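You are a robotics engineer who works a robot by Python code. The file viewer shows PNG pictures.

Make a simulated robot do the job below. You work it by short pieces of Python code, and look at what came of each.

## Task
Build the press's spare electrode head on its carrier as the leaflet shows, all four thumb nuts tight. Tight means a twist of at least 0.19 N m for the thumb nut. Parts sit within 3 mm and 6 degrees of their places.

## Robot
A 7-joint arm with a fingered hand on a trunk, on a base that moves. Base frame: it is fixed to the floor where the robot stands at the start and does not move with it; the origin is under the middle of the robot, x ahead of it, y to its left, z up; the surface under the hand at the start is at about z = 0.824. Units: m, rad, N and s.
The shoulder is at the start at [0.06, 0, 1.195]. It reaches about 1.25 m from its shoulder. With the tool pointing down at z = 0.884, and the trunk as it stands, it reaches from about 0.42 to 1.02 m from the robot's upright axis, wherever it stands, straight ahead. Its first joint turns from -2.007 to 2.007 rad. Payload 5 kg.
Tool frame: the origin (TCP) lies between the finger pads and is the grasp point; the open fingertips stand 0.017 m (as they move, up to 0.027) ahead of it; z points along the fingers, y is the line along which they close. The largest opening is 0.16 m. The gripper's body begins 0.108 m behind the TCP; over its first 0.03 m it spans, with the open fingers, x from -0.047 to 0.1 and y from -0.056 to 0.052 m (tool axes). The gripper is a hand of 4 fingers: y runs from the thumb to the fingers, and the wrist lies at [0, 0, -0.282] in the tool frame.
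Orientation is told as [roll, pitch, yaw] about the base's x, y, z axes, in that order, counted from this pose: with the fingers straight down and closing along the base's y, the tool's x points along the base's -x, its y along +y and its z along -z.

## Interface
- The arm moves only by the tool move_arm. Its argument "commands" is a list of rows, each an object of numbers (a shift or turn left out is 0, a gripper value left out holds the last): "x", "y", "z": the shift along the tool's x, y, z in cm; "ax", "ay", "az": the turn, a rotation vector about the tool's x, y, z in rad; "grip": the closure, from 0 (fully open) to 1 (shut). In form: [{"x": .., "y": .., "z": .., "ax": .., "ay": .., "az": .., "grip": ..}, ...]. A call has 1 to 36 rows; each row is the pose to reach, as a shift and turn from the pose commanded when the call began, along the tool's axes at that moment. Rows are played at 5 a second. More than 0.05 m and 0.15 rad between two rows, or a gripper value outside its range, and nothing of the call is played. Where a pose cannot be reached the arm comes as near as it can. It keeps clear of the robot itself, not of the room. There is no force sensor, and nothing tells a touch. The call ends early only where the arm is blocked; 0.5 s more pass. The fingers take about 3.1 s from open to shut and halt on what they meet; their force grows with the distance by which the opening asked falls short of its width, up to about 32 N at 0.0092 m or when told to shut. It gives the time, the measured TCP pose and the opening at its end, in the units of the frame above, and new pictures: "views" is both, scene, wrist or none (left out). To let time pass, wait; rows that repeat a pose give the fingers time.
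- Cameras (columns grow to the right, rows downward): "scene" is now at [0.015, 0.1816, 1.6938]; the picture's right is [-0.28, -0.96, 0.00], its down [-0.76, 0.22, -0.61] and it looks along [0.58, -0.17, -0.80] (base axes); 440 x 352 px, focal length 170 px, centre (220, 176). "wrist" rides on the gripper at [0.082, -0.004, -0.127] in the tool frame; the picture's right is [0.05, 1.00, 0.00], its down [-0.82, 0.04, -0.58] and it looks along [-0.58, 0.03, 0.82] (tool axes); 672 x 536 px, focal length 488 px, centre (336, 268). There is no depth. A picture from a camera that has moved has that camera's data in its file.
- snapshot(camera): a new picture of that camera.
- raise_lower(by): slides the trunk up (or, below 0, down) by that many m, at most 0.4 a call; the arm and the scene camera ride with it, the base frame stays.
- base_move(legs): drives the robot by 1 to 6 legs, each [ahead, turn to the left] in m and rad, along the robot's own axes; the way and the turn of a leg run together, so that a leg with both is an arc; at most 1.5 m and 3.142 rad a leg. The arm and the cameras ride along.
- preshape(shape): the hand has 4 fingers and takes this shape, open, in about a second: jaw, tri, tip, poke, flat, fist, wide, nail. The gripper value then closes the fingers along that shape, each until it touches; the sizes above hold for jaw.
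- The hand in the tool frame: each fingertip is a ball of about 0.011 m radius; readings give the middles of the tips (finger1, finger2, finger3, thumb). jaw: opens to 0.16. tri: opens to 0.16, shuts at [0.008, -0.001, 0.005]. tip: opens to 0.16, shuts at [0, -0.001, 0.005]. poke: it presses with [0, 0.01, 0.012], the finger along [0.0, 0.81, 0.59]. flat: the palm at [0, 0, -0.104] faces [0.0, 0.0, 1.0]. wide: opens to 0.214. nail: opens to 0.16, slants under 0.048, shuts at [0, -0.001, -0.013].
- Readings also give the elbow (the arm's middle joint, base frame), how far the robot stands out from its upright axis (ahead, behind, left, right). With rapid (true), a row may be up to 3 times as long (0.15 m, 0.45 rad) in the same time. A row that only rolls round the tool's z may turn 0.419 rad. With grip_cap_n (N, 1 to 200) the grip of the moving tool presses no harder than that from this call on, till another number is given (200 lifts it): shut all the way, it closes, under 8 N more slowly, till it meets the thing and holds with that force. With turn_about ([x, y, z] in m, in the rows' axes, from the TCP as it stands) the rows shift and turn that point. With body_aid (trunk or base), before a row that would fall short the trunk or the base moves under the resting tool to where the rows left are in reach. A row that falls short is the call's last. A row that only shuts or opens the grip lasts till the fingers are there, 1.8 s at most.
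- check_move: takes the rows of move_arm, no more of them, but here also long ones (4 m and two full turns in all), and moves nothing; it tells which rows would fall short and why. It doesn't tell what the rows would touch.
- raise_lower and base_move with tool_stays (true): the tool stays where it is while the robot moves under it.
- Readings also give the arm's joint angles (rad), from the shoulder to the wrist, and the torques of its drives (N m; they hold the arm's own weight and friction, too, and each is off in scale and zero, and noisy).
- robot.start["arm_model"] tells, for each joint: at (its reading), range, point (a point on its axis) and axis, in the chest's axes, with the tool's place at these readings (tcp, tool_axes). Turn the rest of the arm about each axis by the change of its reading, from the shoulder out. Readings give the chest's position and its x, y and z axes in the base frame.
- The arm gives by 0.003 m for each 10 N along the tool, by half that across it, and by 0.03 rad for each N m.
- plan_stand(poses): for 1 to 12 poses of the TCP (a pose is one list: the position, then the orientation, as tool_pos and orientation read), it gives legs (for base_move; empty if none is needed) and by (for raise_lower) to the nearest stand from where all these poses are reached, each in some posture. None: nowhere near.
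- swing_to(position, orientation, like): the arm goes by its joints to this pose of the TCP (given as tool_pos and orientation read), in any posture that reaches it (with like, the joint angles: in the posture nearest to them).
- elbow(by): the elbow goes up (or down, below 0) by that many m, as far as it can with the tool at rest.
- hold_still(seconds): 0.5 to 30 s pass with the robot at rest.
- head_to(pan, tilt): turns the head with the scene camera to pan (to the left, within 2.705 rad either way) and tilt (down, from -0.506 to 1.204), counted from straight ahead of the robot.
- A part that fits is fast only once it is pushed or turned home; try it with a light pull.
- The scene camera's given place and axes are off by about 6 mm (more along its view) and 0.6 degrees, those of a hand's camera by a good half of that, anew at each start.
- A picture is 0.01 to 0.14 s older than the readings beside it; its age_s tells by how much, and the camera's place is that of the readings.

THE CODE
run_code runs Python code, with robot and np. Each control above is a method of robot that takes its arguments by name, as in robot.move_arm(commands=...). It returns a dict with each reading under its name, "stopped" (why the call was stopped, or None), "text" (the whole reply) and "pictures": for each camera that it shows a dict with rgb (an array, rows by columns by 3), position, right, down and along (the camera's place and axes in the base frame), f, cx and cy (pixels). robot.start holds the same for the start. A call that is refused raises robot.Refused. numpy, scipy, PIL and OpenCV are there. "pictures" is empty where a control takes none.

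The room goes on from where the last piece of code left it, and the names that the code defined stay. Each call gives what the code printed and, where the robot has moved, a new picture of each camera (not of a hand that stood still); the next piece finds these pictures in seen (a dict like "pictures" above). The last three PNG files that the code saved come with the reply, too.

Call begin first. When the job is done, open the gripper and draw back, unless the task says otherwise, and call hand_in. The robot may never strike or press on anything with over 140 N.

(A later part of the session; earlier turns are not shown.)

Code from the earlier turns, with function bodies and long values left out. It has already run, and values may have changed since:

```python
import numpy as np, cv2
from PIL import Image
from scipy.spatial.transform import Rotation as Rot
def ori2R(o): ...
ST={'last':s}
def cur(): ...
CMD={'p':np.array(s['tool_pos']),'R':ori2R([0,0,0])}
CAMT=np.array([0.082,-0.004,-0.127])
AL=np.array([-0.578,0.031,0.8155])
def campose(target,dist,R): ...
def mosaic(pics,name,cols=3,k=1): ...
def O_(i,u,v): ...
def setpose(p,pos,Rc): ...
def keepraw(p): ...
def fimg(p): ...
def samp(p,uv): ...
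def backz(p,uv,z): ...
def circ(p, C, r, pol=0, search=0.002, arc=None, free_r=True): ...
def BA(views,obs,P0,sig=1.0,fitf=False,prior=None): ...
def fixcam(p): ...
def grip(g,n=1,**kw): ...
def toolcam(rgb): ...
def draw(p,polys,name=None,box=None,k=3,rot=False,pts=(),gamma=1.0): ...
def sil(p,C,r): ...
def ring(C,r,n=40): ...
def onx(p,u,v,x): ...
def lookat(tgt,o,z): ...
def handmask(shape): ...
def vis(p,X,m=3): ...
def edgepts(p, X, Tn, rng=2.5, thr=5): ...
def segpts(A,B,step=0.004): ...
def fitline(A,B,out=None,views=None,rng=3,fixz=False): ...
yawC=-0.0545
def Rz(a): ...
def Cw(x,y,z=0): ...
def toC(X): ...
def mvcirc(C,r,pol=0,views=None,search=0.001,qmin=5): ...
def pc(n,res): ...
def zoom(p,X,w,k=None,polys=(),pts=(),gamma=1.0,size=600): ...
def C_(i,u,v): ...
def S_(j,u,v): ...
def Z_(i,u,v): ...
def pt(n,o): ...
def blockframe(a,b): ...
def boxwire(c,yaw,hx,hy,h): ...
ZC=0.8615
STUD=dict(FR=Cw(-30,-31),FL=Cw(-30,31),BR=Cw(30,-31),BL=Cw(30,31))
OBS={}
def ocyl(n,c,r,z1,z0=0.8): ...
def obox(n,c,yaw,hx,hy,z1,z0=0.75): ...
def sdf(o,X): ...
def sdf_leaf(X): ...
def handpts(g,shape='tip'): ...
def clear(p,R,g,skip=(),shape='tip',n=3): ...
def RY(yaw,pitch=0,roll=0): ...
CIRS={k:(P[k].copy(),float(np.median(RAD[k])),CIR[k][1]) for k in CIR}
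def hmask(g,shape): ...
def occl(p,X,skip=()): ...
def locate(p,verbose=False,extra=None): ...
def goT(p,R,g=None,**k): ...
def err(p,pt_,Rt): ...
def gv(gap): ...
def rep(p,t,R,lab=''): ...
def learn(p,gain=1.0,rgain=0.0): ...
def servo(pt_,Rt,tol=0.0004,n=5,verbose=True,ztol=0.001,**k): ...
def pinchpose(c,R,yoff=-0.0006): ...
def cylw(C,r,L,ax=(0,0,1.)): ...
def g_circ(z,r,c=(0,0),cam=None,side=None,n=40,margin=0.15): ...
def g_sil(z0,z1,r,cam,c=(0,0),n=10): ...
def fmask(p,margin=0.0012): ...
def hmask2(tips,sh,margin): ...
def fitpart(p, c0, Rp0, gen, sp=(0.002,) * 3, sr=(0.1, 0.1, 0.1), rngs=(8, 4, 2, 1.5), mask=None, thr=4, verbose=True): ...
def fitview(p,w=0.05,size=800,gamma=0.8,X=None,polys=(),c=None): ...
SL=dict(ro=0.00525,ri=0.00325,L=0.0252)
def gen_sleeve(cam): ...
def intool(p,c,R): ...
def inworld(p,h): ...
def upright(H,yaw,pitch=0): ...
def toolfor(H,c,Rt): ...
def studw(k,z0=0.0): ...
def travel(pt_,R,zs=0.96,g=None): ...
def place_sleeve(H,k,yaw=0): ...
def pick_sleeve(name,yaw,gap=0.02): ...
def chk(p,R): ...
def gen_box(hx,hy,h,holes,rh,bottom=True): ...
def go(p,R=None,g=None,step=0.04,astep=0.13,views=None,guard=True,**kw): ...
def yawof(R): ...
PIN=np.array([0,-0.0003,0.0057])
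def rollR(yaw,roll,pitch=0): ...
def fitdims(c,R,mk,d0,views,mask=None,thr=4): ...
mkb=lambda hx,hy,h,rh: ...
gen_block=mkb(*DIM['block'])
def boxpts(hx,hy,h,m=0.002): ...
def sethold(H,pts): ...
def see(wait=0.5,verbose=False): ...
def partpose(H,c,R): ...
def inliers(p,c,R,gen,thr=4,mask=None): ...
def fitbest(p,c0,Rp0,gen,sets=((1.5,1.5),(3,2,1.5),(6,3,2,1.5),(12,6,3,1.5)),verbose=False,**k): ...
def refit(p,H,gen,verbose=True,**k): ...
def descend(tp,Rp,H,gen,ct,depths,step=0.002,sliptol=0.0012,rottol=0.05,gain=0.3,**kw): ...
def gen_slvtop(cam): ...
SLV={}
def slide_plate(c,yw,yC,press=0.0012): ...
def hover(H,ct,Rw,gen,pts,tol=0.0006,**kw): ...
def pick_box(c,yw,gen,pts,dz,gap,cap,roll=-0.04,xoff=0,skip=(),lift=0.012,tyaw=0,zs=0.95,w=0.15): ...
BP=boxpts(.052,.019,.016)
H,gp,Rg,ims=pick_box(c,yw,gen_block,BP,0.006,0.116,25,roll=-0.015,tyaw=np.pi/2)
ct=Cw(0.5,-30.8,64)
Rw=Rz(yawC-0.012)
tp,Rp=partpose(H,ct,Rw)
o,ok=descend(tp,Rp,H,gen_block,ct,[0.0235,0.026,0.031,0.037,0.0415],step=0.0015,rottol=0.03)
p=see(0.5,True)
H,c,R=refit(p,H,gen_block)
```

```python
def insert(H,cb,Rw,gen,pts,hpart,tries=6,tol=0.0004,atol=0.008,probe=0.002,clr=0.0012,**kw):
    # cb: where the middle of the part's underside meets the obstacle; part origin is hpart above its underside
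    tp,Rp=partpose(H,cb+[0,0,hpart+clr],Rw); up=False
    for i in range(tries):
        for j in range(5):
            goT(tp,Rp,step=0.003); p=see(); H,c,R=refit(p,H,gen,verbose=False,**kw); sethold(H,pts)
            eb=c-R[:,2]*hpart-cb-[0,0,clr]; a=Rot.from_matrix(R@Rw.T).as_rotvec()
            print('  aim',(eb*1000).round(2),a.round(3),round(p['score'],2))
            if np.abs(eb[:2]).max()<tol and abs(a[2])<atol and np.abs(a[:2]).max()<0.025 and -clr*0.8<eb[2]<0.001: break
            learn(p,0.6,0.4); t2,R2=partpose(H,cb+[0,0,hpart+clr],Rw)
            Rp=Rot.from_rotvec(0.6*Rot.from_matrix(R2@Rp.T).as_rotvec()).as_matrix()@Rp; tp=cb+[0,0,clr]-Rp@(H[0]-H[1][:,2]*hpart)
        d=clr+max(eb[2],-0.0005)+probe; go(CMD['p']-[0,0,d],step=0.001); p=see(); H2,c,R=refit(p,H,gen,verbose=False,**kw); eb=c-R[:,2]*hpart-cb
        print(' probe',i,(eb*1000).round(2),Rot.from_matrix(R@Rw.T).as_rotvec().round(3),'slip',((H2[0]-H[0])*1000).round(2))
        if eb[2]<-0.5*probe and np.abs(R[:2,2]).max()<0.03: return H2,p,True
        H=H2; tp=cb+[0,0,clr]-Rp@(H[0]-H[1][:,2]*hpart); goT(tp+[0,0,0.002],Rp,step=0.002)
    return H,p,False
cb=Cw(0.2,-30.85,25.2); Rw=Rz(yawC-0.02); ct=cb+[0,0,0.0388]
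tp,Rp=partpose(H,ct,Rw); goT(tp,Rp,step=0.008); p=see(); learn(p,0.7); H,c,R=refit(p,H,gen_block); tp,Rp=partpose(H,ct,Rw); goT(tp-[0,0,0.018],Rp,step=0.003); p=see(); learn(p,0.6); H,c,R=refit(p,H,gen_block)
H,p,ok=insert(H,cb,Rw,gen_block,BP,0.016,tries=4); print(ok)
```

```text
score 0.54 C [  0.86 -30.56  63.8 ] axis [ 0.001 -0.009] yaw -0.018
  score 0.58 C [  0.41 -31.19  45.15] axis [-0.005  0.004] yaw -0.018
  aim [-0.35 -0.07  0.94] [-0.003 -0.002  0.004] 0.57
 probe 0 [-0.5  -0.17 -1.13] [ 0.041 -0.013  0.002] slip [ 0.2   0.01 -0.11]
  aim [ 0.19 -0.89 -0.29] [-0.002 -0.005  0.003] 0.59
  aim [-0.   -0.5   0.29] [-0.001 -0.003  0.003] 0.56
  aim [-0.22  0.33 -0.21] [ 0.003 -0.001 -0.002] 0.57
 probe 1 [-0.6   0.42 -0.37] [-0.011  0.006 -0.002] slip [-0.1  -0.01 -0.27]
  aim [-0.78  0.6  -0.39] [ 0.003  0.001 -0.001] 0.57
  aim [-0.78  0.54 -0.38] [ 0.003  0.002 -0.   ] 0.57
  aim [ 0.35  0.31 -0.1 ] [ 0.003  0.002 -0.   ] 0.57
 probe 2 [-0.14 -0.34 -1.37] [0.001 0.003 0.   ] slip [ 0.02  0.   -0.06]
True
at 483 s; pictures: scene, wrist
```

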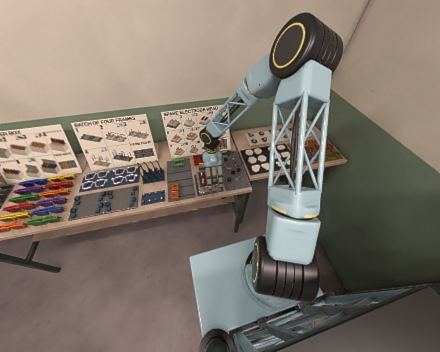

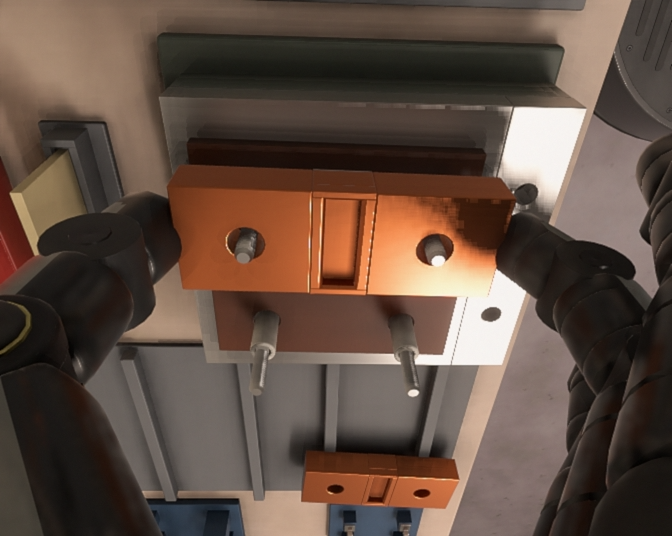

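```python
def lower(H,gen,ds,step=0.0015,stall=0.0016,**kw):
    # relative steps down from the present command; halts if the part lags
    p=ST['pic']; H,c0,R=refit(p,H,gen,verbose=False,**kw); b=CMD['p'].copy(); t0=p['pt'].copy()
    for d in ds:
        go(b-[0,0,d],step=step); p=see(); H,c,R=refit(p,H,gen,verbose=False,**kw); lag=c[2]-(c0[2]-d)
        print('  down',round(d*1000,1),'C',toC(c).round(2),'lag',round(lag*1000,2),'tool lag',round((p['pt'][2]-t0[2]+d)*1000,2),'axis',R[:2,2].round(3),'yaw',round(yawof(R)-yawC,3),round(p['score'],2))
        if lag>stall: return H,p,False
    return H,p,True
H,p,ok=lower(H,gen_block,[0.002,0.005,0.010,0.015,0.0178])
Image.fromarray(fitview(p,0.15,900)).save('a.png')
```

```text
down 2.0 C [  0.36 -31.13  37.55] lag -0.29 tool lag -0.07 axis [-0.003 -0.002] yaw -0.023 0.56
  down 5.0 C [  0.74 -30.92  34.87] lag 0.03 tool lag 0.23 axis [-0.001 -0.   ] yaw -0.022 0.58
  down 10.0 C [ -0.51 -30.72  29.83] lag -0.0 tool lag -0.07 axis [ 0.002 -0.002] yaw -0.02 0.56
  down 15.0 C [  0.4  -30.59  24.12] lag -0.71 tool lag -0.65 axis [ 0.001 -0.002] yaw -0.021 0.52
  down 17.8 C [  0.73 -30.52  22.63] lag 0.59 tool lag 0.53 axis [0.01  0.004] yaw -0.017 0.51
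at 490 s; pictures: scene, wrist, a.png
```

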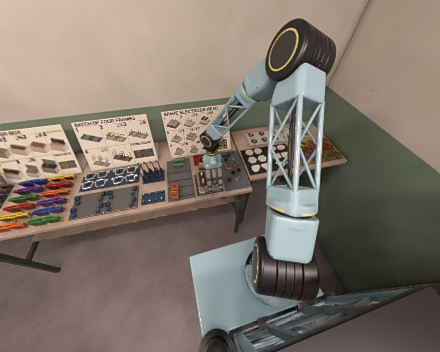

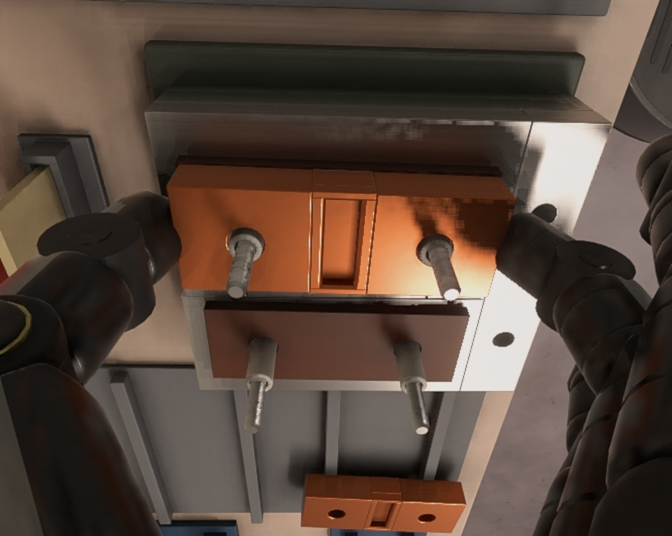

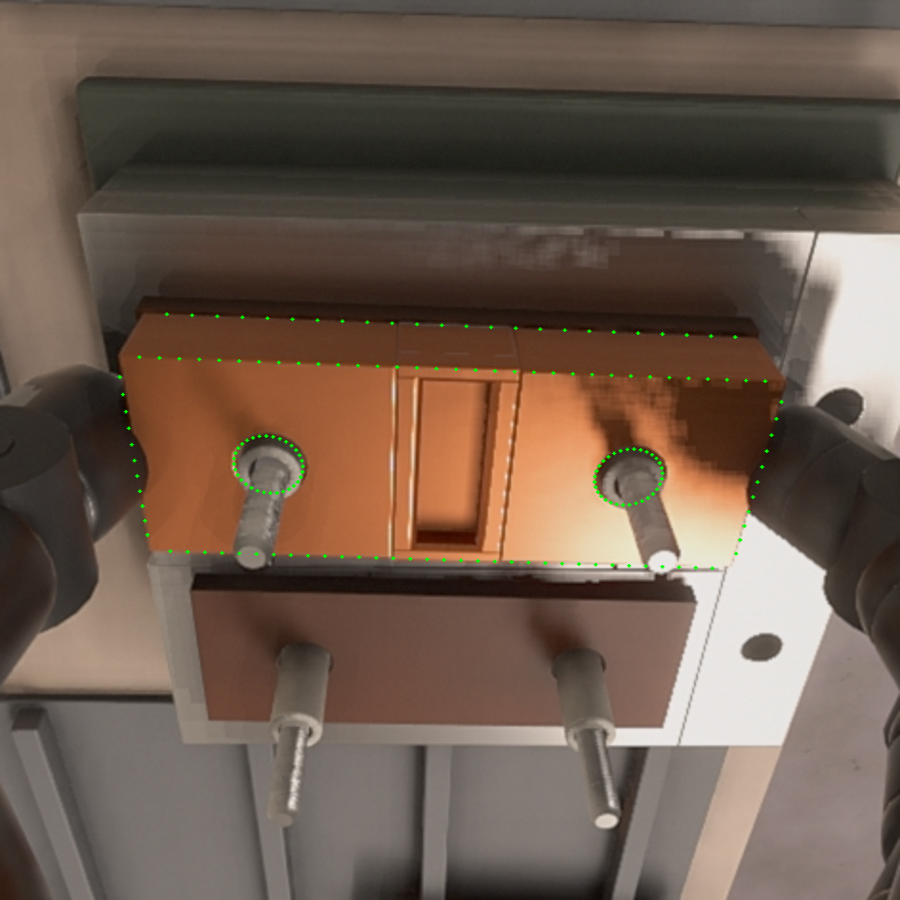

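```python
go(CMD['p']-[0,0,0.0006]); grip(gv(0.116),1); sethold(None,None); go(CMD['p']+[0,0,0.045],step=0.01); p=see(); obox('blR',Cw(0.5,-30.7),yawC,0.052,0.019,ZC+0.022)
c,R=fitbest(p,Cw(0.5,-30.7,22),Rz(yawC-0.02),gen_block,verbose=True,sp=(0.002,)*3); imA=fitview(p,0.15,600)
goT(Cw(0,10,75),RY(yawC+np.pi/2)); p=see(0.5,True)
gs=lambda cam:dict(to=g_circ(0,SL['ro'],n=60),sil=g_sil(-0.018,-0.001,SL['ro'],cam))
for k in ('FL','BL'):
    c_,_=fitpart(p,STUD[k]+[0,0,SL['L']],np.eye(3),gs,sp=(0.001,0.001,1e-5),sr=(1e-5,)*3,rngs=(3,1.5),thr=3,mask=p['mask']); SLV[k]=toC(c_); print(k,SLV[k].round(2))
c,yw=blockframe('b2F','b2B'); CIRS.pop('b2F');CIRS.pop('b2B');OBS.pop('b2')
H,gp,Rg,ims=pick_box(c,yw,gen_block,BP,0.006,0.116,25,roll=-0.015,tyaw=np.pi/2)
mosaic([imA]+ims,'a.png',cols=3)
```

```text
score 0.57 C [  0.55 -30.44  21.39] axis [0.004 0.023] yaw -0.025
  loc dx [-0.51 -0.68  0.22  0.32  1.    0.56] sd [0.07 0.07 0.08] [('cF', 22, -0.1), ('cB1', 9, -0.06), ('cB2', 9, 0.21), ('cL', 33, -0.01), ('mLF', 25, 0.01), ('mLL', 30, 0.18), ('hR', [-0.16, -0.04]), ('hL', [0.04, 0.0]), ('b2F', [0.1, 0.1]), ('b2B', [-0.04, -0.0])]
  fit dx [-0.2   0.86 -0.  ] drot [-0. -0.  0.] sd [0.05 0.06 0.01] [0. 0. 0.] [('to', 52, 0.28, 0.32), ('sil', 12, -0.11, 0.65)]
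FL [-30.24  31.85  25.2 ]
  fit dx [-0.24 -0.27 -0.  ] drot [-0. -0.  0.] sd [0.03 0.05 0.01] [0. 0. 0.] [('to', 51, 0.06, 0.16), ('sil', 20, -0.07, 0.12)]
BL [29.77 30.72 25.2 ]
[(6.3, 'table', 'thumb'), (6.6, 'railC', 'thumb'), (20.0, 'railA', 'finger'), (25.1, 'railB', 'thumb')]
  score 0.66 C [-35.81 202.21 -12.13] axis [-0.     0.003] yaw -0.094
 servo 0 [-0.79 -0.42  1.45] [ 4.7 -3.5  3.7] sd [0.62 0.39 0.47]
 servo 1 [1.17 0.14 0.67] [ 3.8 -2.1  3.1] sd [0.62 0.38 0.47]
 servo 2 [-0.17 -0.34  0.36] [ 4.6 -3.5  3. ] sd [0.62 0.39 0.47]
0.0967 [[ 0.      0.0597  0.0064]
 [-0.0004 -0.0611  0.0032]]
  score 0.64 C [-36.63 201.61 -11.22] axis [-0.001  0.006] yaw -0.093
  score 0.58 C [-35.65 203.24  -1.47] axis [-0.001 -0.008] yaw -0.094
[0.40076923 0.93056558 0.37190268] 0.0964 [[ 0.      0.0597  0.0064]
 [-0.0004 -0.0611  0.0032]]
at 509 s; pictures: scene, wrist, a.png
```

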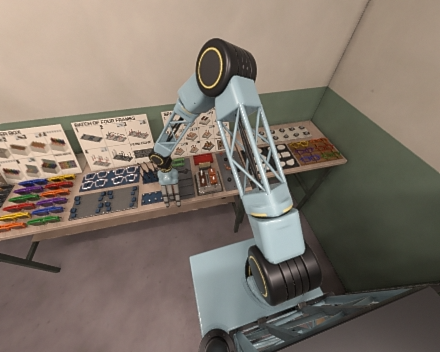

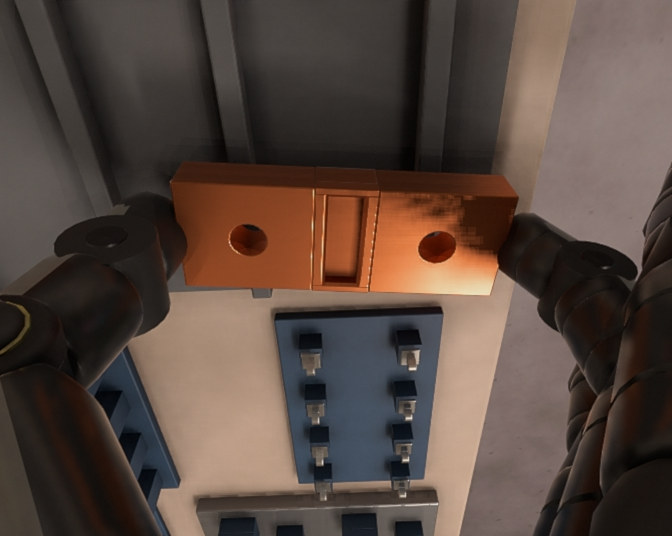

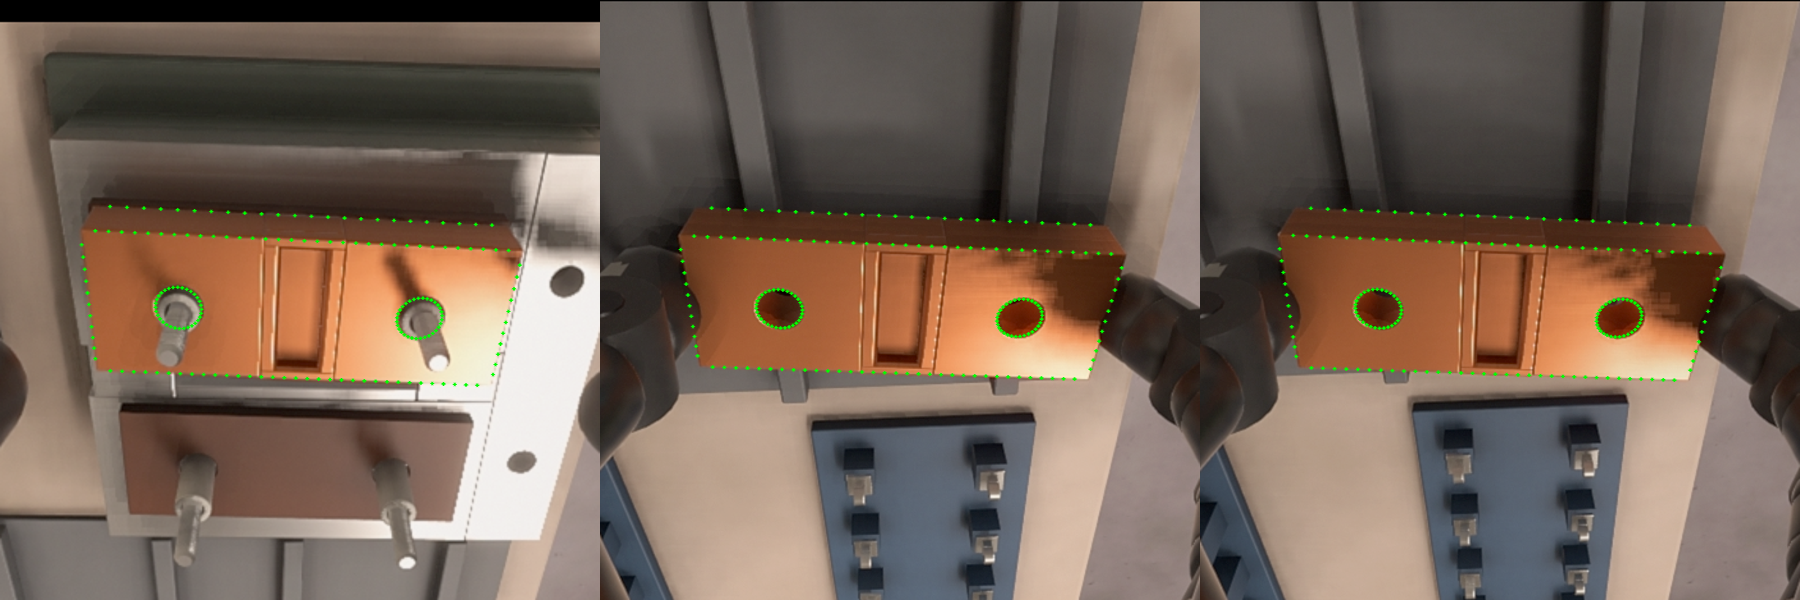

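```python
goT(gp+[0,-0.01,0.05],Rg,step=0.01); goT(gp+[0,-0.03,0.10],Rg,step=0.015)
cb=Cw(-0.2,31.1,25.2); Rw=Rz(yawC-0.016); ct=cb+[0,0,0.0388]
tp,Rp=partpose(H,ct,Rw); goT(tp+[0,0,0.025],Rp,step=0.015)
H,p=hover(H,ct,Rw,gen_block,BP,tol=0.001); tp,Rp=partpose(H,ct,Rw); print(H[0]*1000,p['used'])
o,ok=descend(tp,Rp,H,gen_block,ct,[0.009,0.018],sliptol=0.0015)
if ok:
    H,c,R=refit(o[-1],H,gen_block); H,p,ok=insert(H,cb,Rw,gen_block,BP,0.016,tries=5); print(ok)
if ok:
    z=toC(inworld(p,H)[0])[2]; H,p,ok=lower(H,gen_block,[0.002,0.005,0.010,0.015,(z-21.8)/1000])
Image.fromarray(fitview(p,0.15,900)).save('a.png')
```

```text
score 0.57 C [ 0.86 31.63 68.45] axis [0.005 0.008] yaw -0.022
 servo 0 [-0.82 -1.1  -0.11] [ 6.4 -8.4  2.6] sd [0.09 0.33 0.1 ]
 servo 1 [-0.23 -0.65  0.24] [ 6.  -7.5  2.8] sd [0.09 0.33 0.1 ]
  score 0.56 C [-0.35 30.35 64.4 ] axis [-0.006 -0.002] yaw -0.012
[0.31618616 0.91463647 0.37251974] [('cF', 18, -0.07), ('cB1', 4, -0.09), ('cB2', 5, 0.09), ('mLF', 25, 0.05), ('mLL', 47, 0.04)]
 d 9.0 tool err [-0.1   0.06  0.36] slip [ 0.39  0.64 -0.74] 0.014 part C [-0.94 30.76 56.09] axis [-0.019  0.005] yaw -0.019 gap 0.0963 sc 0.56
 d 18.0 tool err [-0.72 -0.09  0.37] slip [ 0.07 -0.07 -0.01] 0.004 part C [-0.84 30.9  46.37] axis [-0.003 -0.004] yaw -0.009 gap 0.0963 sc 0.57
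  score 0.57 C [-0.84 30.9  46.37] axis [-0.003 -0.004] yaw -0.009
  aim [-0.87  0.03 -0.82] [ 0.005 -0.005  0.006] 0.56
  aim [-0.5   0.4   0.44] [ 0.003 -0.004  0.006] 0.57
  aim [-0.52  0.42  0.39] [ 0.004 -0.004  0.006] 0.57
  aim [ 0.6  -0.16 -0.45] [-0.004 -0.    -0.003] 0.55
  aim [ 0.63 -0.18 -0.41] [-0.005  0.    -0.003] 0.55
 probe 0 [ 0.88 -0.57 -0.5 ] [-0.019 -0.001 -0.004] slip [-0.04  0.03 -0.15]
  aim [ 1.18 -0.35 -0.26] [ 0.005 -0.004 -0.002] 0.56
  aim [ 0.32  0.27 -0.13] [ 0.005 -0.003 -0.002] 0.55
 probe 1 [-0.24 -0.1  -1.51] [ 0.003 -0.003 -0.002] slip [ 0.04 -0.01 -0.09]
True
  down 2.0 C [-0.17 30.15 37.45] lag -0.24 tool lag -0.12 axis [-0.005 -0.007] yaw -0.019 0.55
  down 5.0 C [-0.67 30.68 34.36] lag -0.34 tool lag -0.28 axis [-0.004 -0.005] yaw -0.018 0.56
  down 10.0 C [-0.51 31.19 29.31] lag -0.39 tool lag -0.32 axis [-0.005 -0.005] yaw -0.019 0.55
  down 15.0 C [ 0.1  30.59 24.06] lag -0.63 tool lag -0.64 axis [-0.003 -0.004] yaw -0.018 0.52
  down 17.9 C [-0.51 31.76 21.93] lag 0.13 tool lag 0.1 axis [0.002 0.024] yaw -0.02 0.51
at 540 s; pictures: scene, wrist, a.png
```

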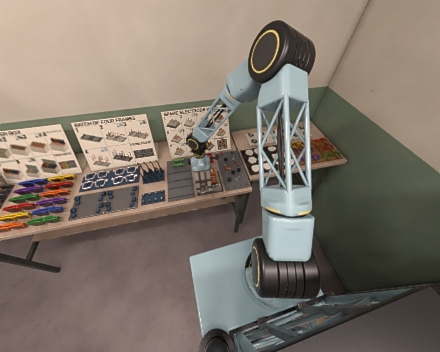

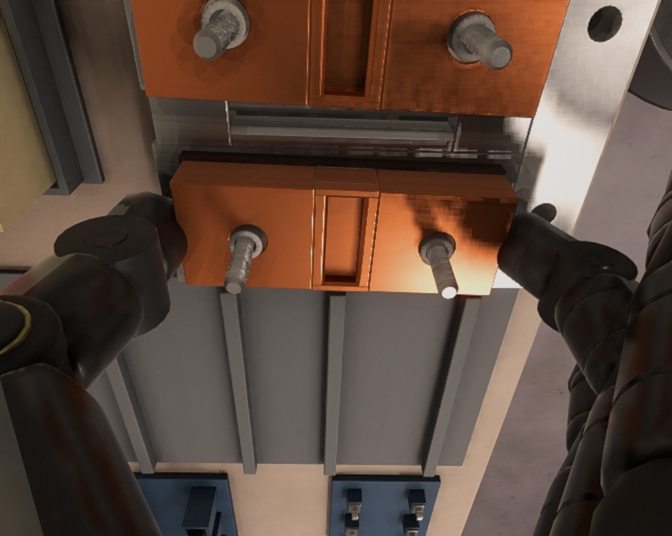

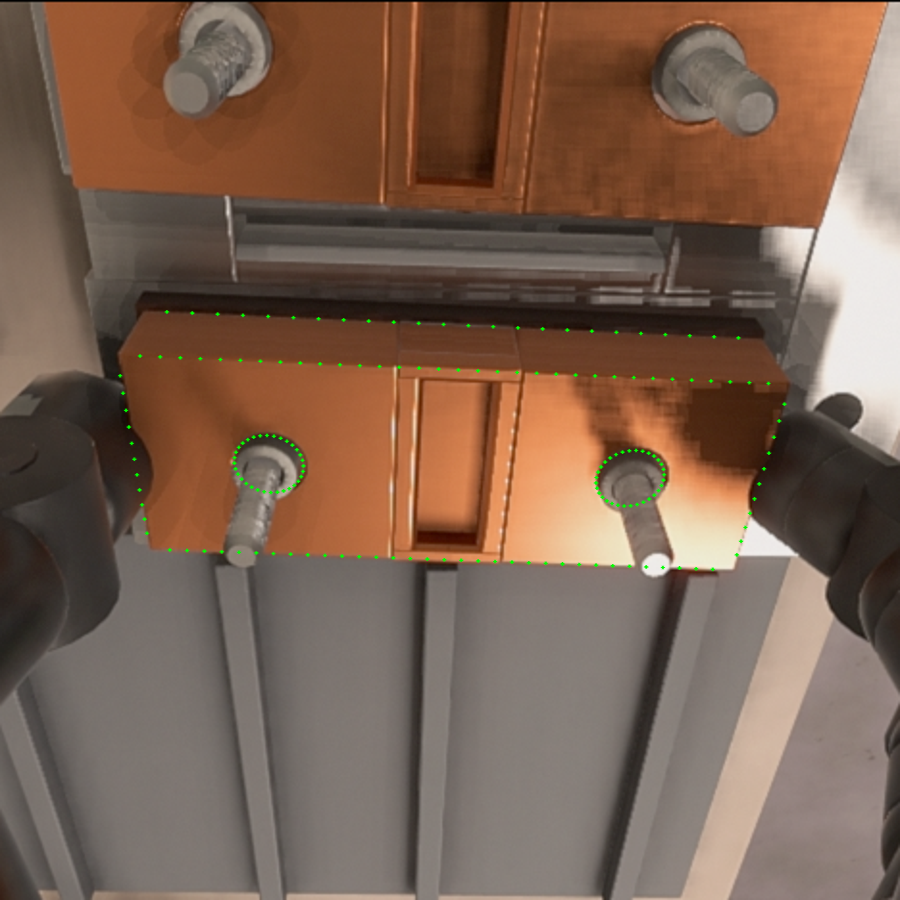

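```python
go(CMD['p']-[0,0,0.0004]); grip(gv(0.116),1); sethold(None,None); go(CMD['p']+[0,0,0.05],step=0.01); obox('blL',Cw(-0.3,31.3),yawC,0.052,0.019,ZC+0.022)
def view(tg,o_,z,verbose=False):
    R=ori2R(o_); al=R@AL; d=(z-tg[2]+(R@CAMT)[2])/(-al[2]); t=campose(tg,d,R)
    if CMD['p'][2]<z: go(np.r_[CMD['p'][:2],z])
    go(t,R); return see(0.5,verbose)
V=[view(Cw(0,0,20),[0,0.55,1.57+yawC],0.95),view(Cw(0,0,20),[0,0.55,yawC],0.95),view(Cw(113,0,0),[0,0.3,yawC],0.95),view(Cw(113,0,0),[0,-0.05,yawC],0.945),view(Cw(113,0,0),[0,0.2,yawC+1.57],0.95)]
for q in V[:2]:
    for y in (-31,31): fitbest(q,Cw(0,y,22),Rz(yawC-0.02),gen_block,verbose=True,sp=(0.002,0.002,0.002),sr=(0.003,0.003,0.1))
sl=[np.array([Cw(x,y,z) for x,y in[(-35,-hy),(35,-hy),(35,hy),(-35,hy),(-35,-hy)]]) for hy,z in[(4.3,0)]]
mosaic([zoom(q,Cw(0,0,10),0.11,polys=sl,size=950,gamma=0.7)[0] for q in V[:2]],'a.png',cols=2)
bw=boxwire(Cw(112.8,0,14),yawC,0.002,0.0345,0.048)
mosaic([zoom(q,Cw(113,0,-8),0.10,polys=bw,size=660,gamma=0.7)[0] for q in V[2:]],'b.png',cols=3)
```

```text
score 0.6 C [  0.59 -30.93  21.39] axis [-0.     0.001] yaw -0.024
  score 0.52 C [-0.67 31.2  21.65] axis [0.001 0.004] yaw -0.019
  score 0.56 C [  0.72 -30.83  21.14] axis [-0.001  0.001] yaw -0.023
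  score 0.51 C [-0.75 31.04 22.09] axis [-0.  0.] yaw -0.021
at 559 s; pictures: scene, wrist, a.png, b.png
```

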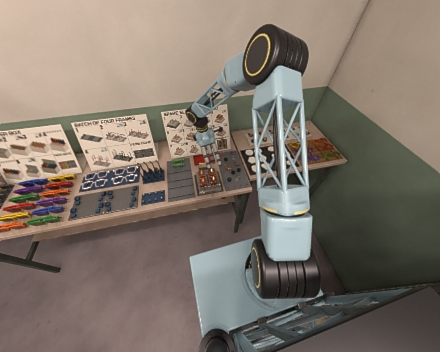

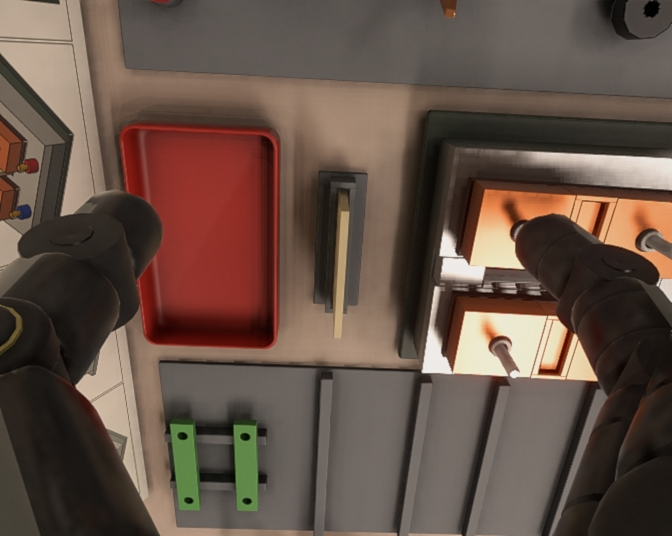

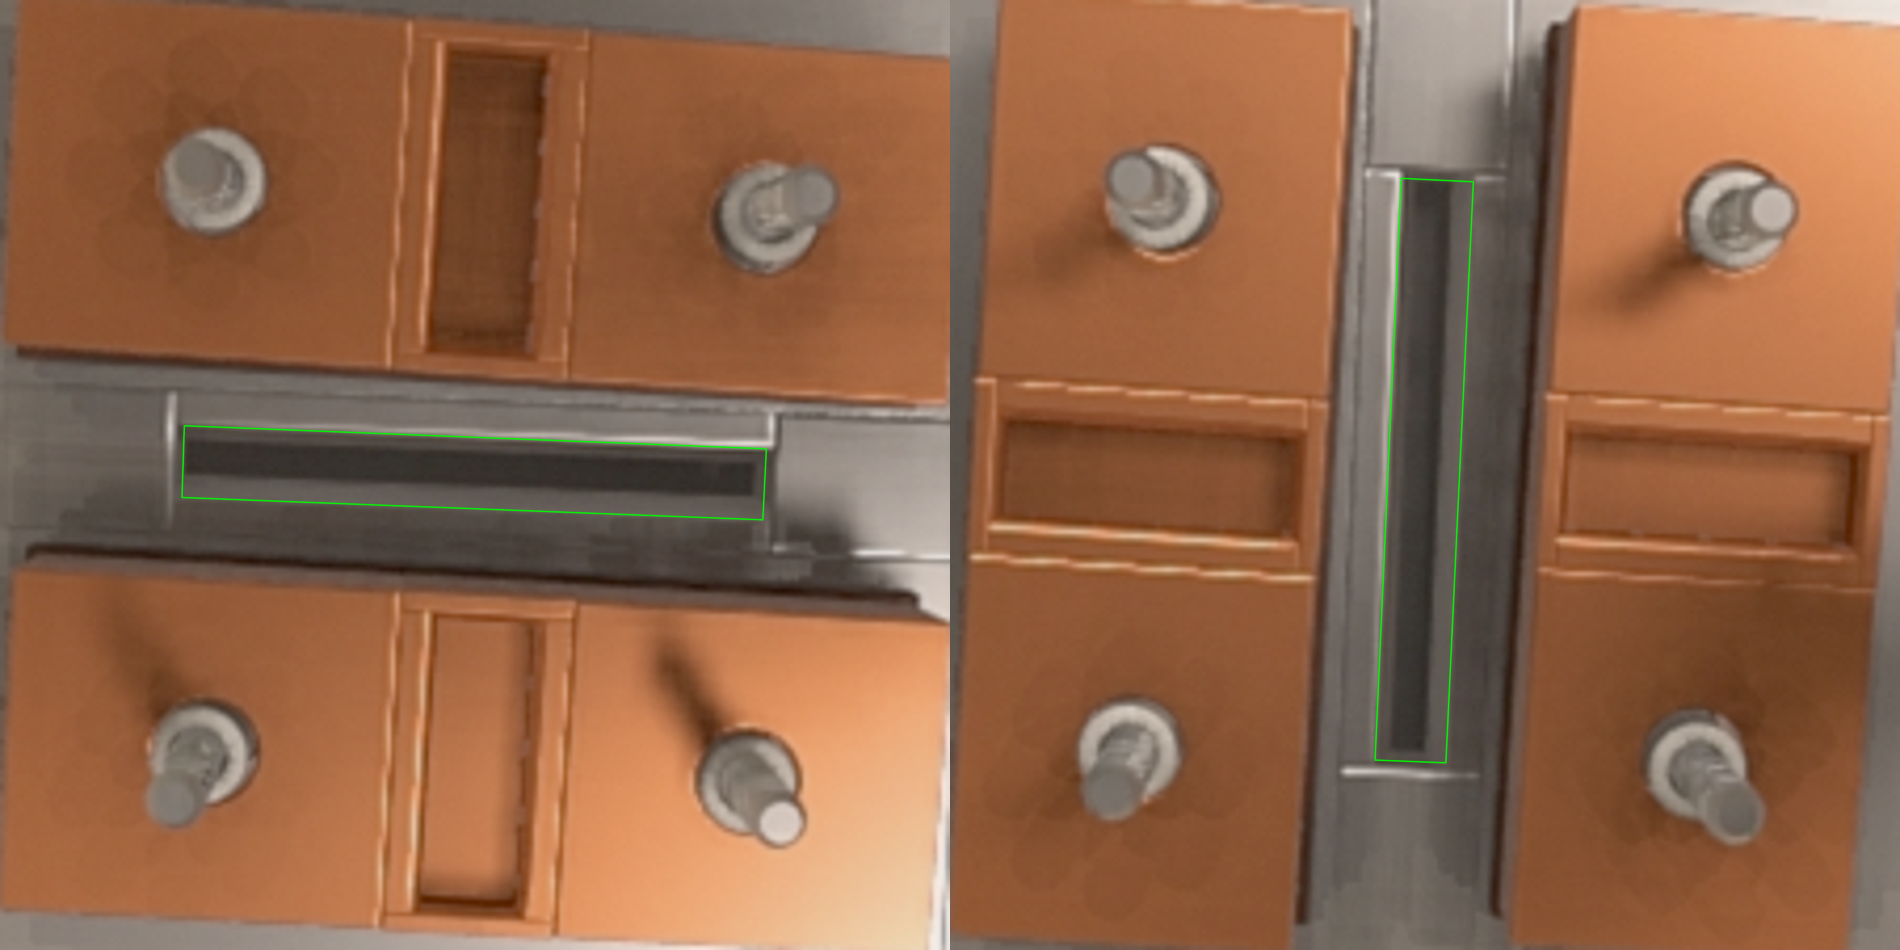

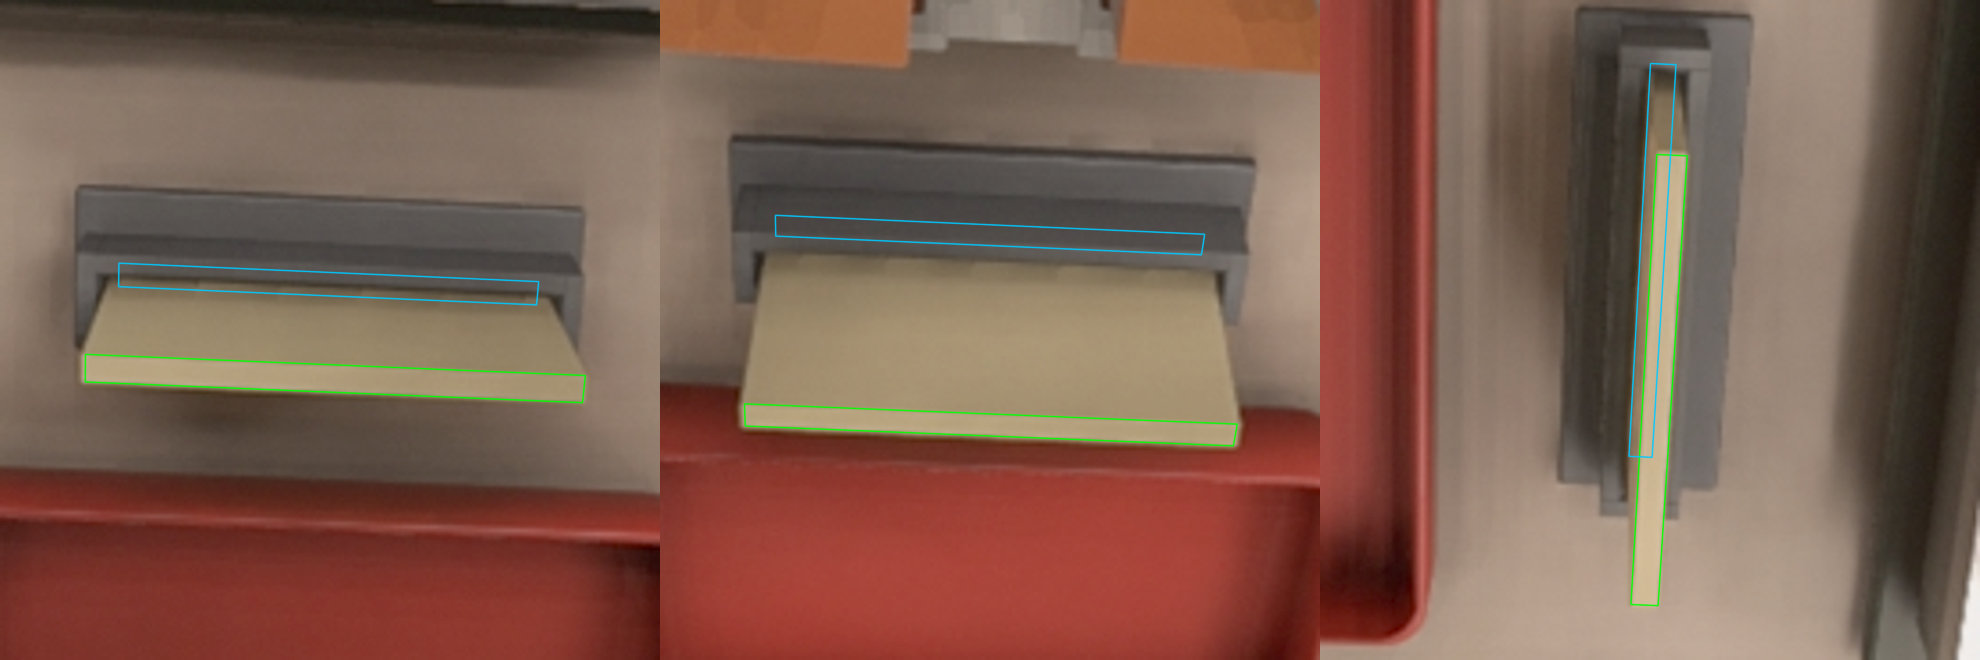

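```python
def gen_tall(hx,hy,h,bottom=True,vlen=None):
    g0=gen_box(hx,hy,h,[],0,bottom)
    def gen(cam):
        G=g0(cam)
        for sx in(-1,1):
            for sy in(-1,1):
                c=np.array([sx*hx,sy*hy,0]); v=cam-c
                if (v[0]*sx>0)!=(v[1]*sy>0): G['v%d%d'%(sx,sy)]=segpts(c-[0,0,0.002],c-[0,0,(vlen or h)-0.002],0.003)
        return G
    return gen
gen_bar0=gen_tall(0.035,0.002,0.048,False,0.03)
for q in V[2:]: c,R=fitbest(q,Cw(112.8,0,14),Rz(yawC-np.pi/2),gen_bar0,verbose=True,sp=(0.001,0.001,0.0005),sr=(0.02,0.02,0.02))
OBS.pop('bar'); BRP=boxpts(0.035,0.002,0.05)
Rg=rollR(yawC,-0.02); cB=Cw(112.8,0,14); gp=cB-[0,0,0.007]-Rg@(PIN+[0,0.001,0]); print(clear(gp,Rg,0.082))
travel(gp,Rg,zs=0.95,g=gv(0.082)); goT(gp+[0,0,0.03],Rg,step=0.02); p=see(); learn(p); p=servo(gp,Rg,step=0.006,tol=0.0004)
grip(1.0,2,grip_cap_n=8); p1=see(); print(p1['gap'],p1['tips'][[1,3]])
c,R=fitbest(p1,cB,Rz(yawC-np.pi/2),gen_bar0,verbose=True,sp=(0.001,)*3); H=intool(p1,c,R); sethold(H,BRP)
goT(gp+[0,0,0.008],Rg,step=0.002); p=see(); H,c,R=refit(p,H,gen_bar0)
goT(gp+[0,0,0.035],Rg,step=0.004); p=see(); H,c,R=refit(p,H,gen_bar0); print(H[0]*1000,p['gap'])
mosaic([fitview(p1,0.1,900),fitview(p,0.1,900,polys=boxwire(c,yawof(R),0.035,0.002,0.048))],'a.png',cols=2)
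```

```text
code16:14: RuntimeWarning: invalid value encountered in divide
  return A+f[:,None]*(B-A),np.tile((B-A)/L,(n,1))
  score nan C [112.98  -0.17  13.81] axis [-0.01  -0.001] yaw -1.569
  score nan C [ 1.1289e+02 -3.0000e-02  1.4120e+01] axis [-0.019  0.001] yaw -1.569
  score nan C [112.79   0.34  13.95] axis [0.009 0.005] yaw -1.567
[(17.2, 'holder', 'thumb'), (26.6, 'tray', 'thumb'), (30.6, 'table', 'thumb')]
 servo 0 [0.3  0.44 1.01] [4.8 4.6 1. ] sd [0.07 0.14 0.2 ]
 servo 1 [-0.81 -0.06 -0.24] [4.5 3.9 1.7] sd [0.07 0.14 0.2 ]
 servo 2 [-0.17  0.13 -0.4 ] [4.  3.7 1.5] sd [0.07 0.14 0.2 ]
0.0652 [[-0.0004  0.0426  0.0055]
 [ 0.0004 -0.0458  0.0038]]
  score 0.9 C [ 1.1277e+02 -9.0000e-02  1.4470e+01] axis [-0.024 -0.002] yaw -1.572
  score 0.91 C [114.36  -0.21  21.88] axis [-0.038 -0.002] yaw -1.569
  score 0.84 C [111.78  -0.61  50.6 ] axis [-0.028 -0.006] yaw -1.567
[ 0.19225457  0.32591283 -2.90812928] 0.0652
at 573 s; pictures: scene, wrist, a.png
```

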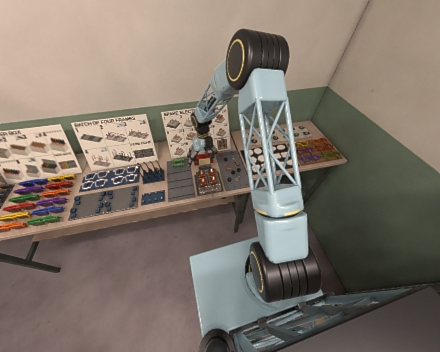

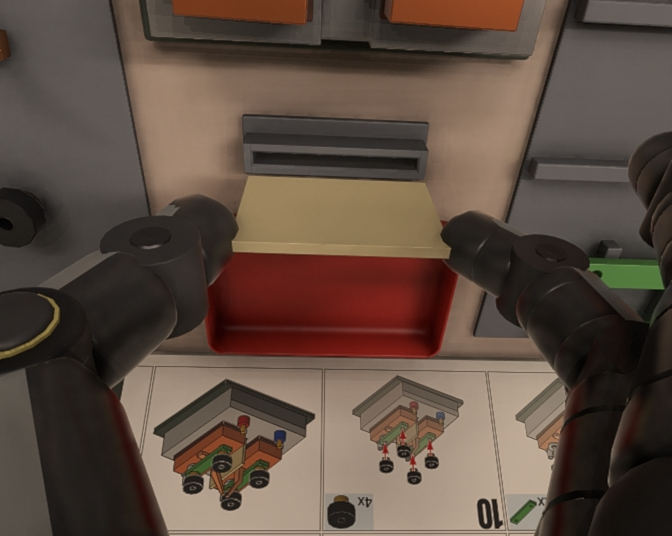

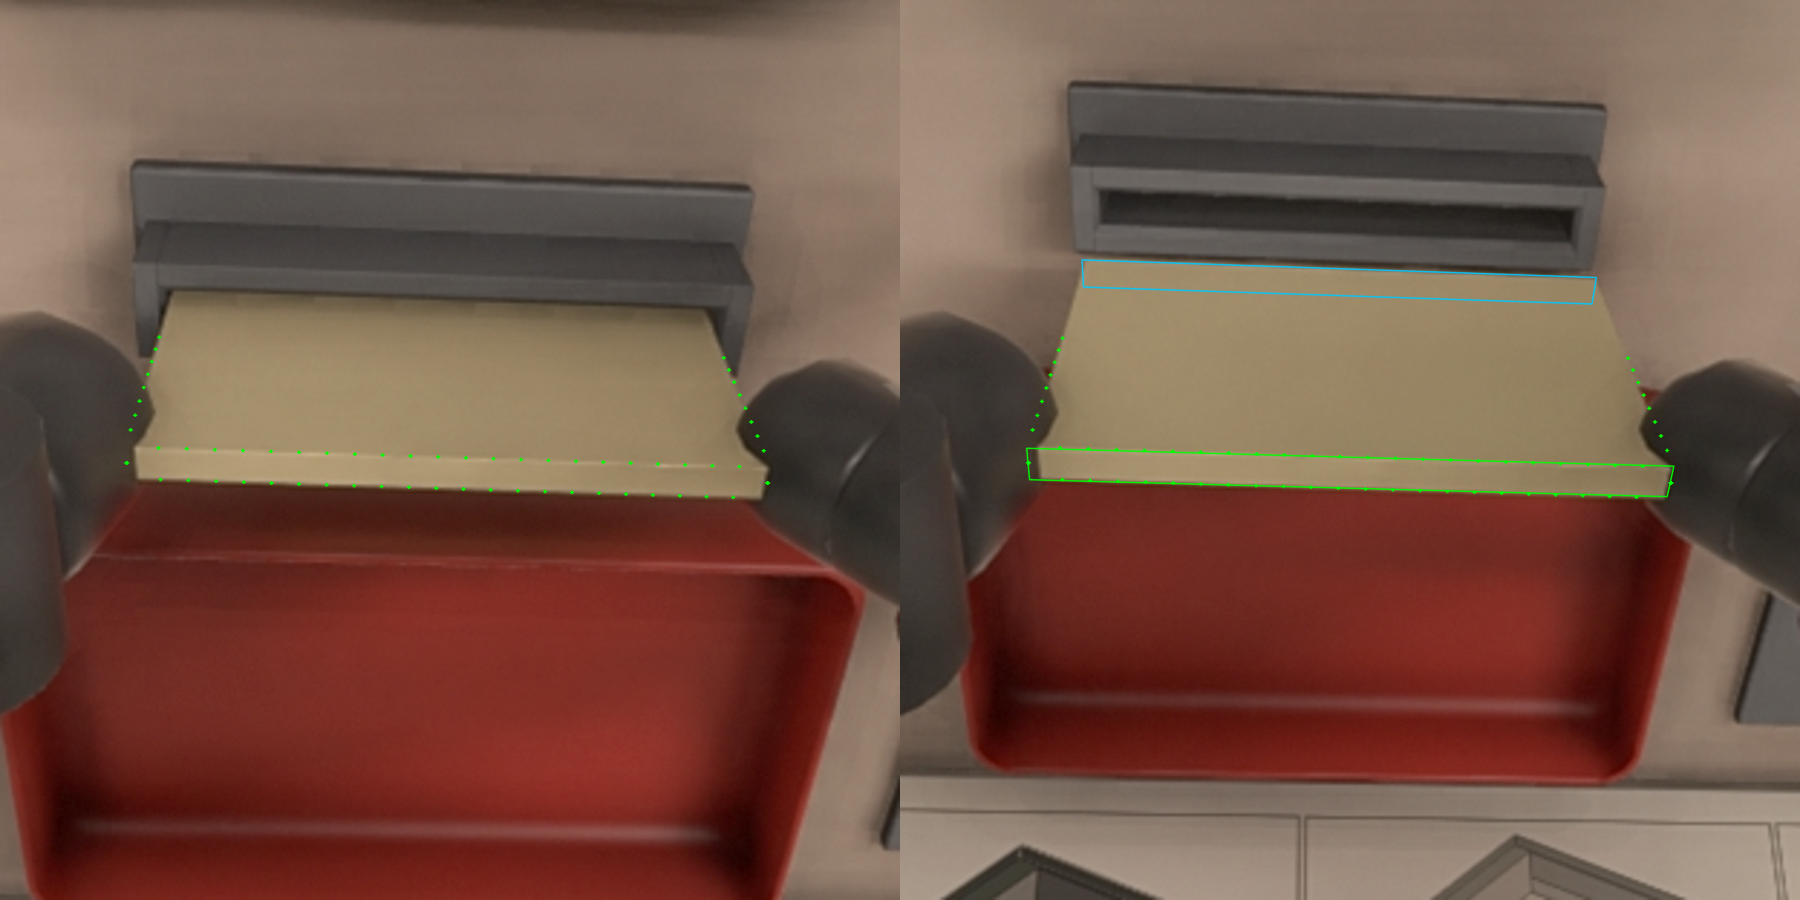

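```python
def segpts(A,B,step=0.004):
    A,B=np.array(A,float),np.array(B,float); L=np.linalg.norm(B-A)
    if not L>1e-6: return np.zeros((0,3)),np.zeros((0,3))
    n=max(3,int(L/step)); f=(np.arange(n)+0.5)/n
    return A+f[:,None]*(B-A),np.tile((B-A)/L,(n,1))
def gen_box(hx,hy,h,holes,rh,bottom=True):
    def gen(cam):
        G={}
        for n,(a,b,o) in dict(F=((-hx,-hy),(-hx,hy),(-1,0)),B=((hx,-hy),(hx,hy),(1,0)),R=((-hx,-hy),(hx,-hy),(0,-1)),L=((-hx,hy),(hx,hy),(0,1))).items():
            A,B=np.r_[a,0.],np.r_[b,0.]; L=np.linalg.norm(B-A); d=(B-A)/L; m=min(0.002,L/5); A,B=A+d*m,B-d*m; v=(cam-(A+B)/2); fac=(v[:2]@np.array(o))/np.linalg.norm(v)
            if fac<0.02 or fac*h>0.0016: G['t'+n]=segpts(A,B,0.003)
            if bottom and fac*h>0.0016: G['b'+n]=segpts(A-[0,0,h],B-[0,0,h],0.004)
        for i,c in enumerate(holes): G['h%d'%i]=g_circ(0,rh,c,n=32)
        return G
    return gen
goT(gp+[0,0,0.06],Rg,step=0.01); p=see()
for h in (0.046,0.048,0.05,0.052):
    g=gen_tall(0.035,0.002,h); c,R=fitpart(p,*inworld(p,H),g,sp=(0.0003,0.0005,0.0003),rngs=(5,3,1.5,1.5)); print(h,R[:,2],inliers(p,c,R,g))
```

```text
fit dx [-0.03 -0.19  0.06] drot [-0.013  0.048 -0.011] sd [0.16 0.27 0.24] [0.006 0.002 0.004] [('tR', 19, -0.22, 0.31), ('bR', 16, -0.01, 0.13), ('tL', 21, 0.1, 0.1), ('v-1-1', 8, 0.01, 0.08)]
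0.046 [0.01767255 0.00628749 0.99982406] 0.7949757524518738
  fit dx [ 0.16 -0.04 -0.23] drot [-0.007  0.028 -0.006] sd [0.16 0.26 0.23] [0.006 0.002 0.004] [('tR', 19, -0.15, 0.25), ('bR', 16, -0.06, 0.13), ('tL', 21, 0.06, 0.09), ('v-1-1', 9, 0.06, 0.06), ('v1-1', 8, -1.18, 1.18)]
0.048 [-2.29608572e-03 -5.66747449e-05  9.99997362e-01] 0.80728716010017
  fit dx [ 0.06  0.06 -0.08] drot [-0.004  0.009 -0.003] sd [0.1  0.21 0.16] [0.005 0.001 0.003] [('tR', 19, -0.05, 0.2), ('bR', 16, -0.02, 0.12), ('tL', 21, 0.03, 0.09), ('v-1-1', 9, 0.04, 0.11), ('v1-1', 9, 0.01, 0.08)]
0.05 [-0.02144439 -0.00327079  0.99976469] 0.9137690200913676
  fit dx [-0.19 -0.28  0.25] drot [ 0.007 -0.009  0.003] sd [0.12 0.23 0.19] [0.006 0.001 0.004] [('tR', 19, 0.09, 0.21), ('bR', 16, 0.06, 0.12), ('tL', 21, -0.02, 0.1), ('v-1-1', 9, -0.14, 0.14), ('v1-1', 9, 0.71, 0.71)]
0.052 [-0.03992246 -0.01365514  0.99910947] 0.8448390327307611
at 575 s; pictures: scene, wrist
```

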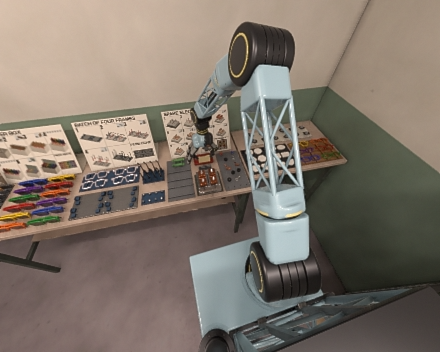

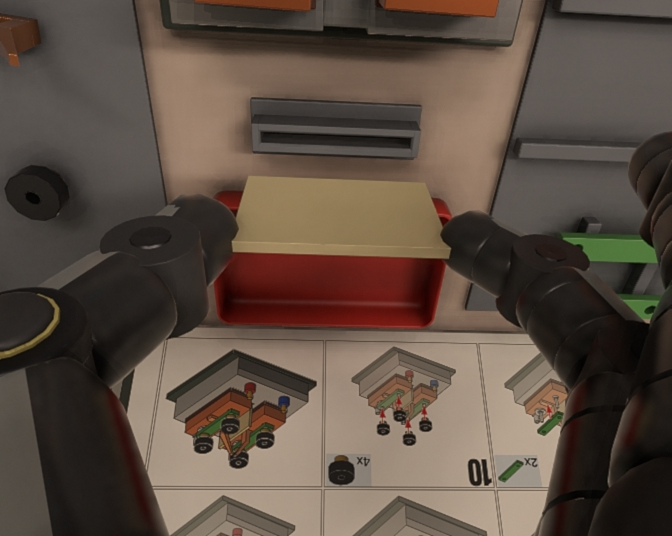

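```python
gen_bar=gen_tall(0.035,0.002,0.05); KB=dict(sp=(0.0005,)*3)
H,c,R=refit(p,H,gen_bar,sp=(0.0003,)*3); sethold(H,BRP)
obox('holder',Cw(112.8,0),yawC,0.014,0.042,0.840)
go(np.r_[CMD['p'][:2],0.968],step=0.02)
cb=Cw(0.3,0,0); Rw=Rz(yawC); tp,Rp=partpose(H,cb+[0,0,0.05+0.055],Rw); goT(tp,Rp,step=0.02); p=see(); learn(p,1,1); H,c,R=refit(p,H,gen_bar,**KB)
tp,Rp=partpose(H,cb+[0,0,0.05+0.025],Rw); print(clear(tp-[0,0,0.037],Rp,0.08,n=5)); goT(tp,Rp,step=0.008); p=see(); learn(p,0.7); H,c,R=refit(p,H,gen_bar,**KB)
tp,Rp=partpose(H,cb+[0,0,0.05+0.004],Rw); goT(tp,Rp,step=0.004); p=see(0.5,True); learn(p,0.7); H,c,R=refit(p,H,gen_bar,**KB)
slw=[(np.array([Cw(x,y,0) for x,y in[(-35.7,-4.3),(36.3,-4.3),(36.3,4.3),(-35.7,4.3),(-35.7,-4.3)]]),(255,0,0))]
Image.fromarray(fitview(p,0.12,1100,polys=slw)).save('a.png')
```

```text
score 0.91 C [112.23  -1.47  74.46] axis [-0.021 -0.004] yaw -1.571
  score 0.73 C [  0.9    1.22 104.55] axis [-0.007  0.021] yaw -0.012
[(1.5, 'blR', 'thumb'), (2.4, 'blL', 'thumb'), (14.0, 'plR', 'thumb'), (14.1, 'plL', 'thumb'), (17.6, 'carrier', 'thumb')]
  score 0.79 C [ 0.78  1.07 73.7 ] axis [0.001 0.014] yaw 0.012
  loc dx [-0.81 -0.22 -1.    3.66 -0.02  2.09] sd [0.08 0.09 0.09] [('cF', 19, -0.22), ('cB1', 12, -0.02), ('cL', 5, -0.12), ('mLF', 35, 0.08), ('mLL', 42, 0.3), ('hR', [-0.1, -0.02])]
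  score 0.71 C [-0.56 -1.74 54.06] axis [ 0.007 -0.022] yaw 0.01
at 583 s; pictures: scene, wrist, a.png
```

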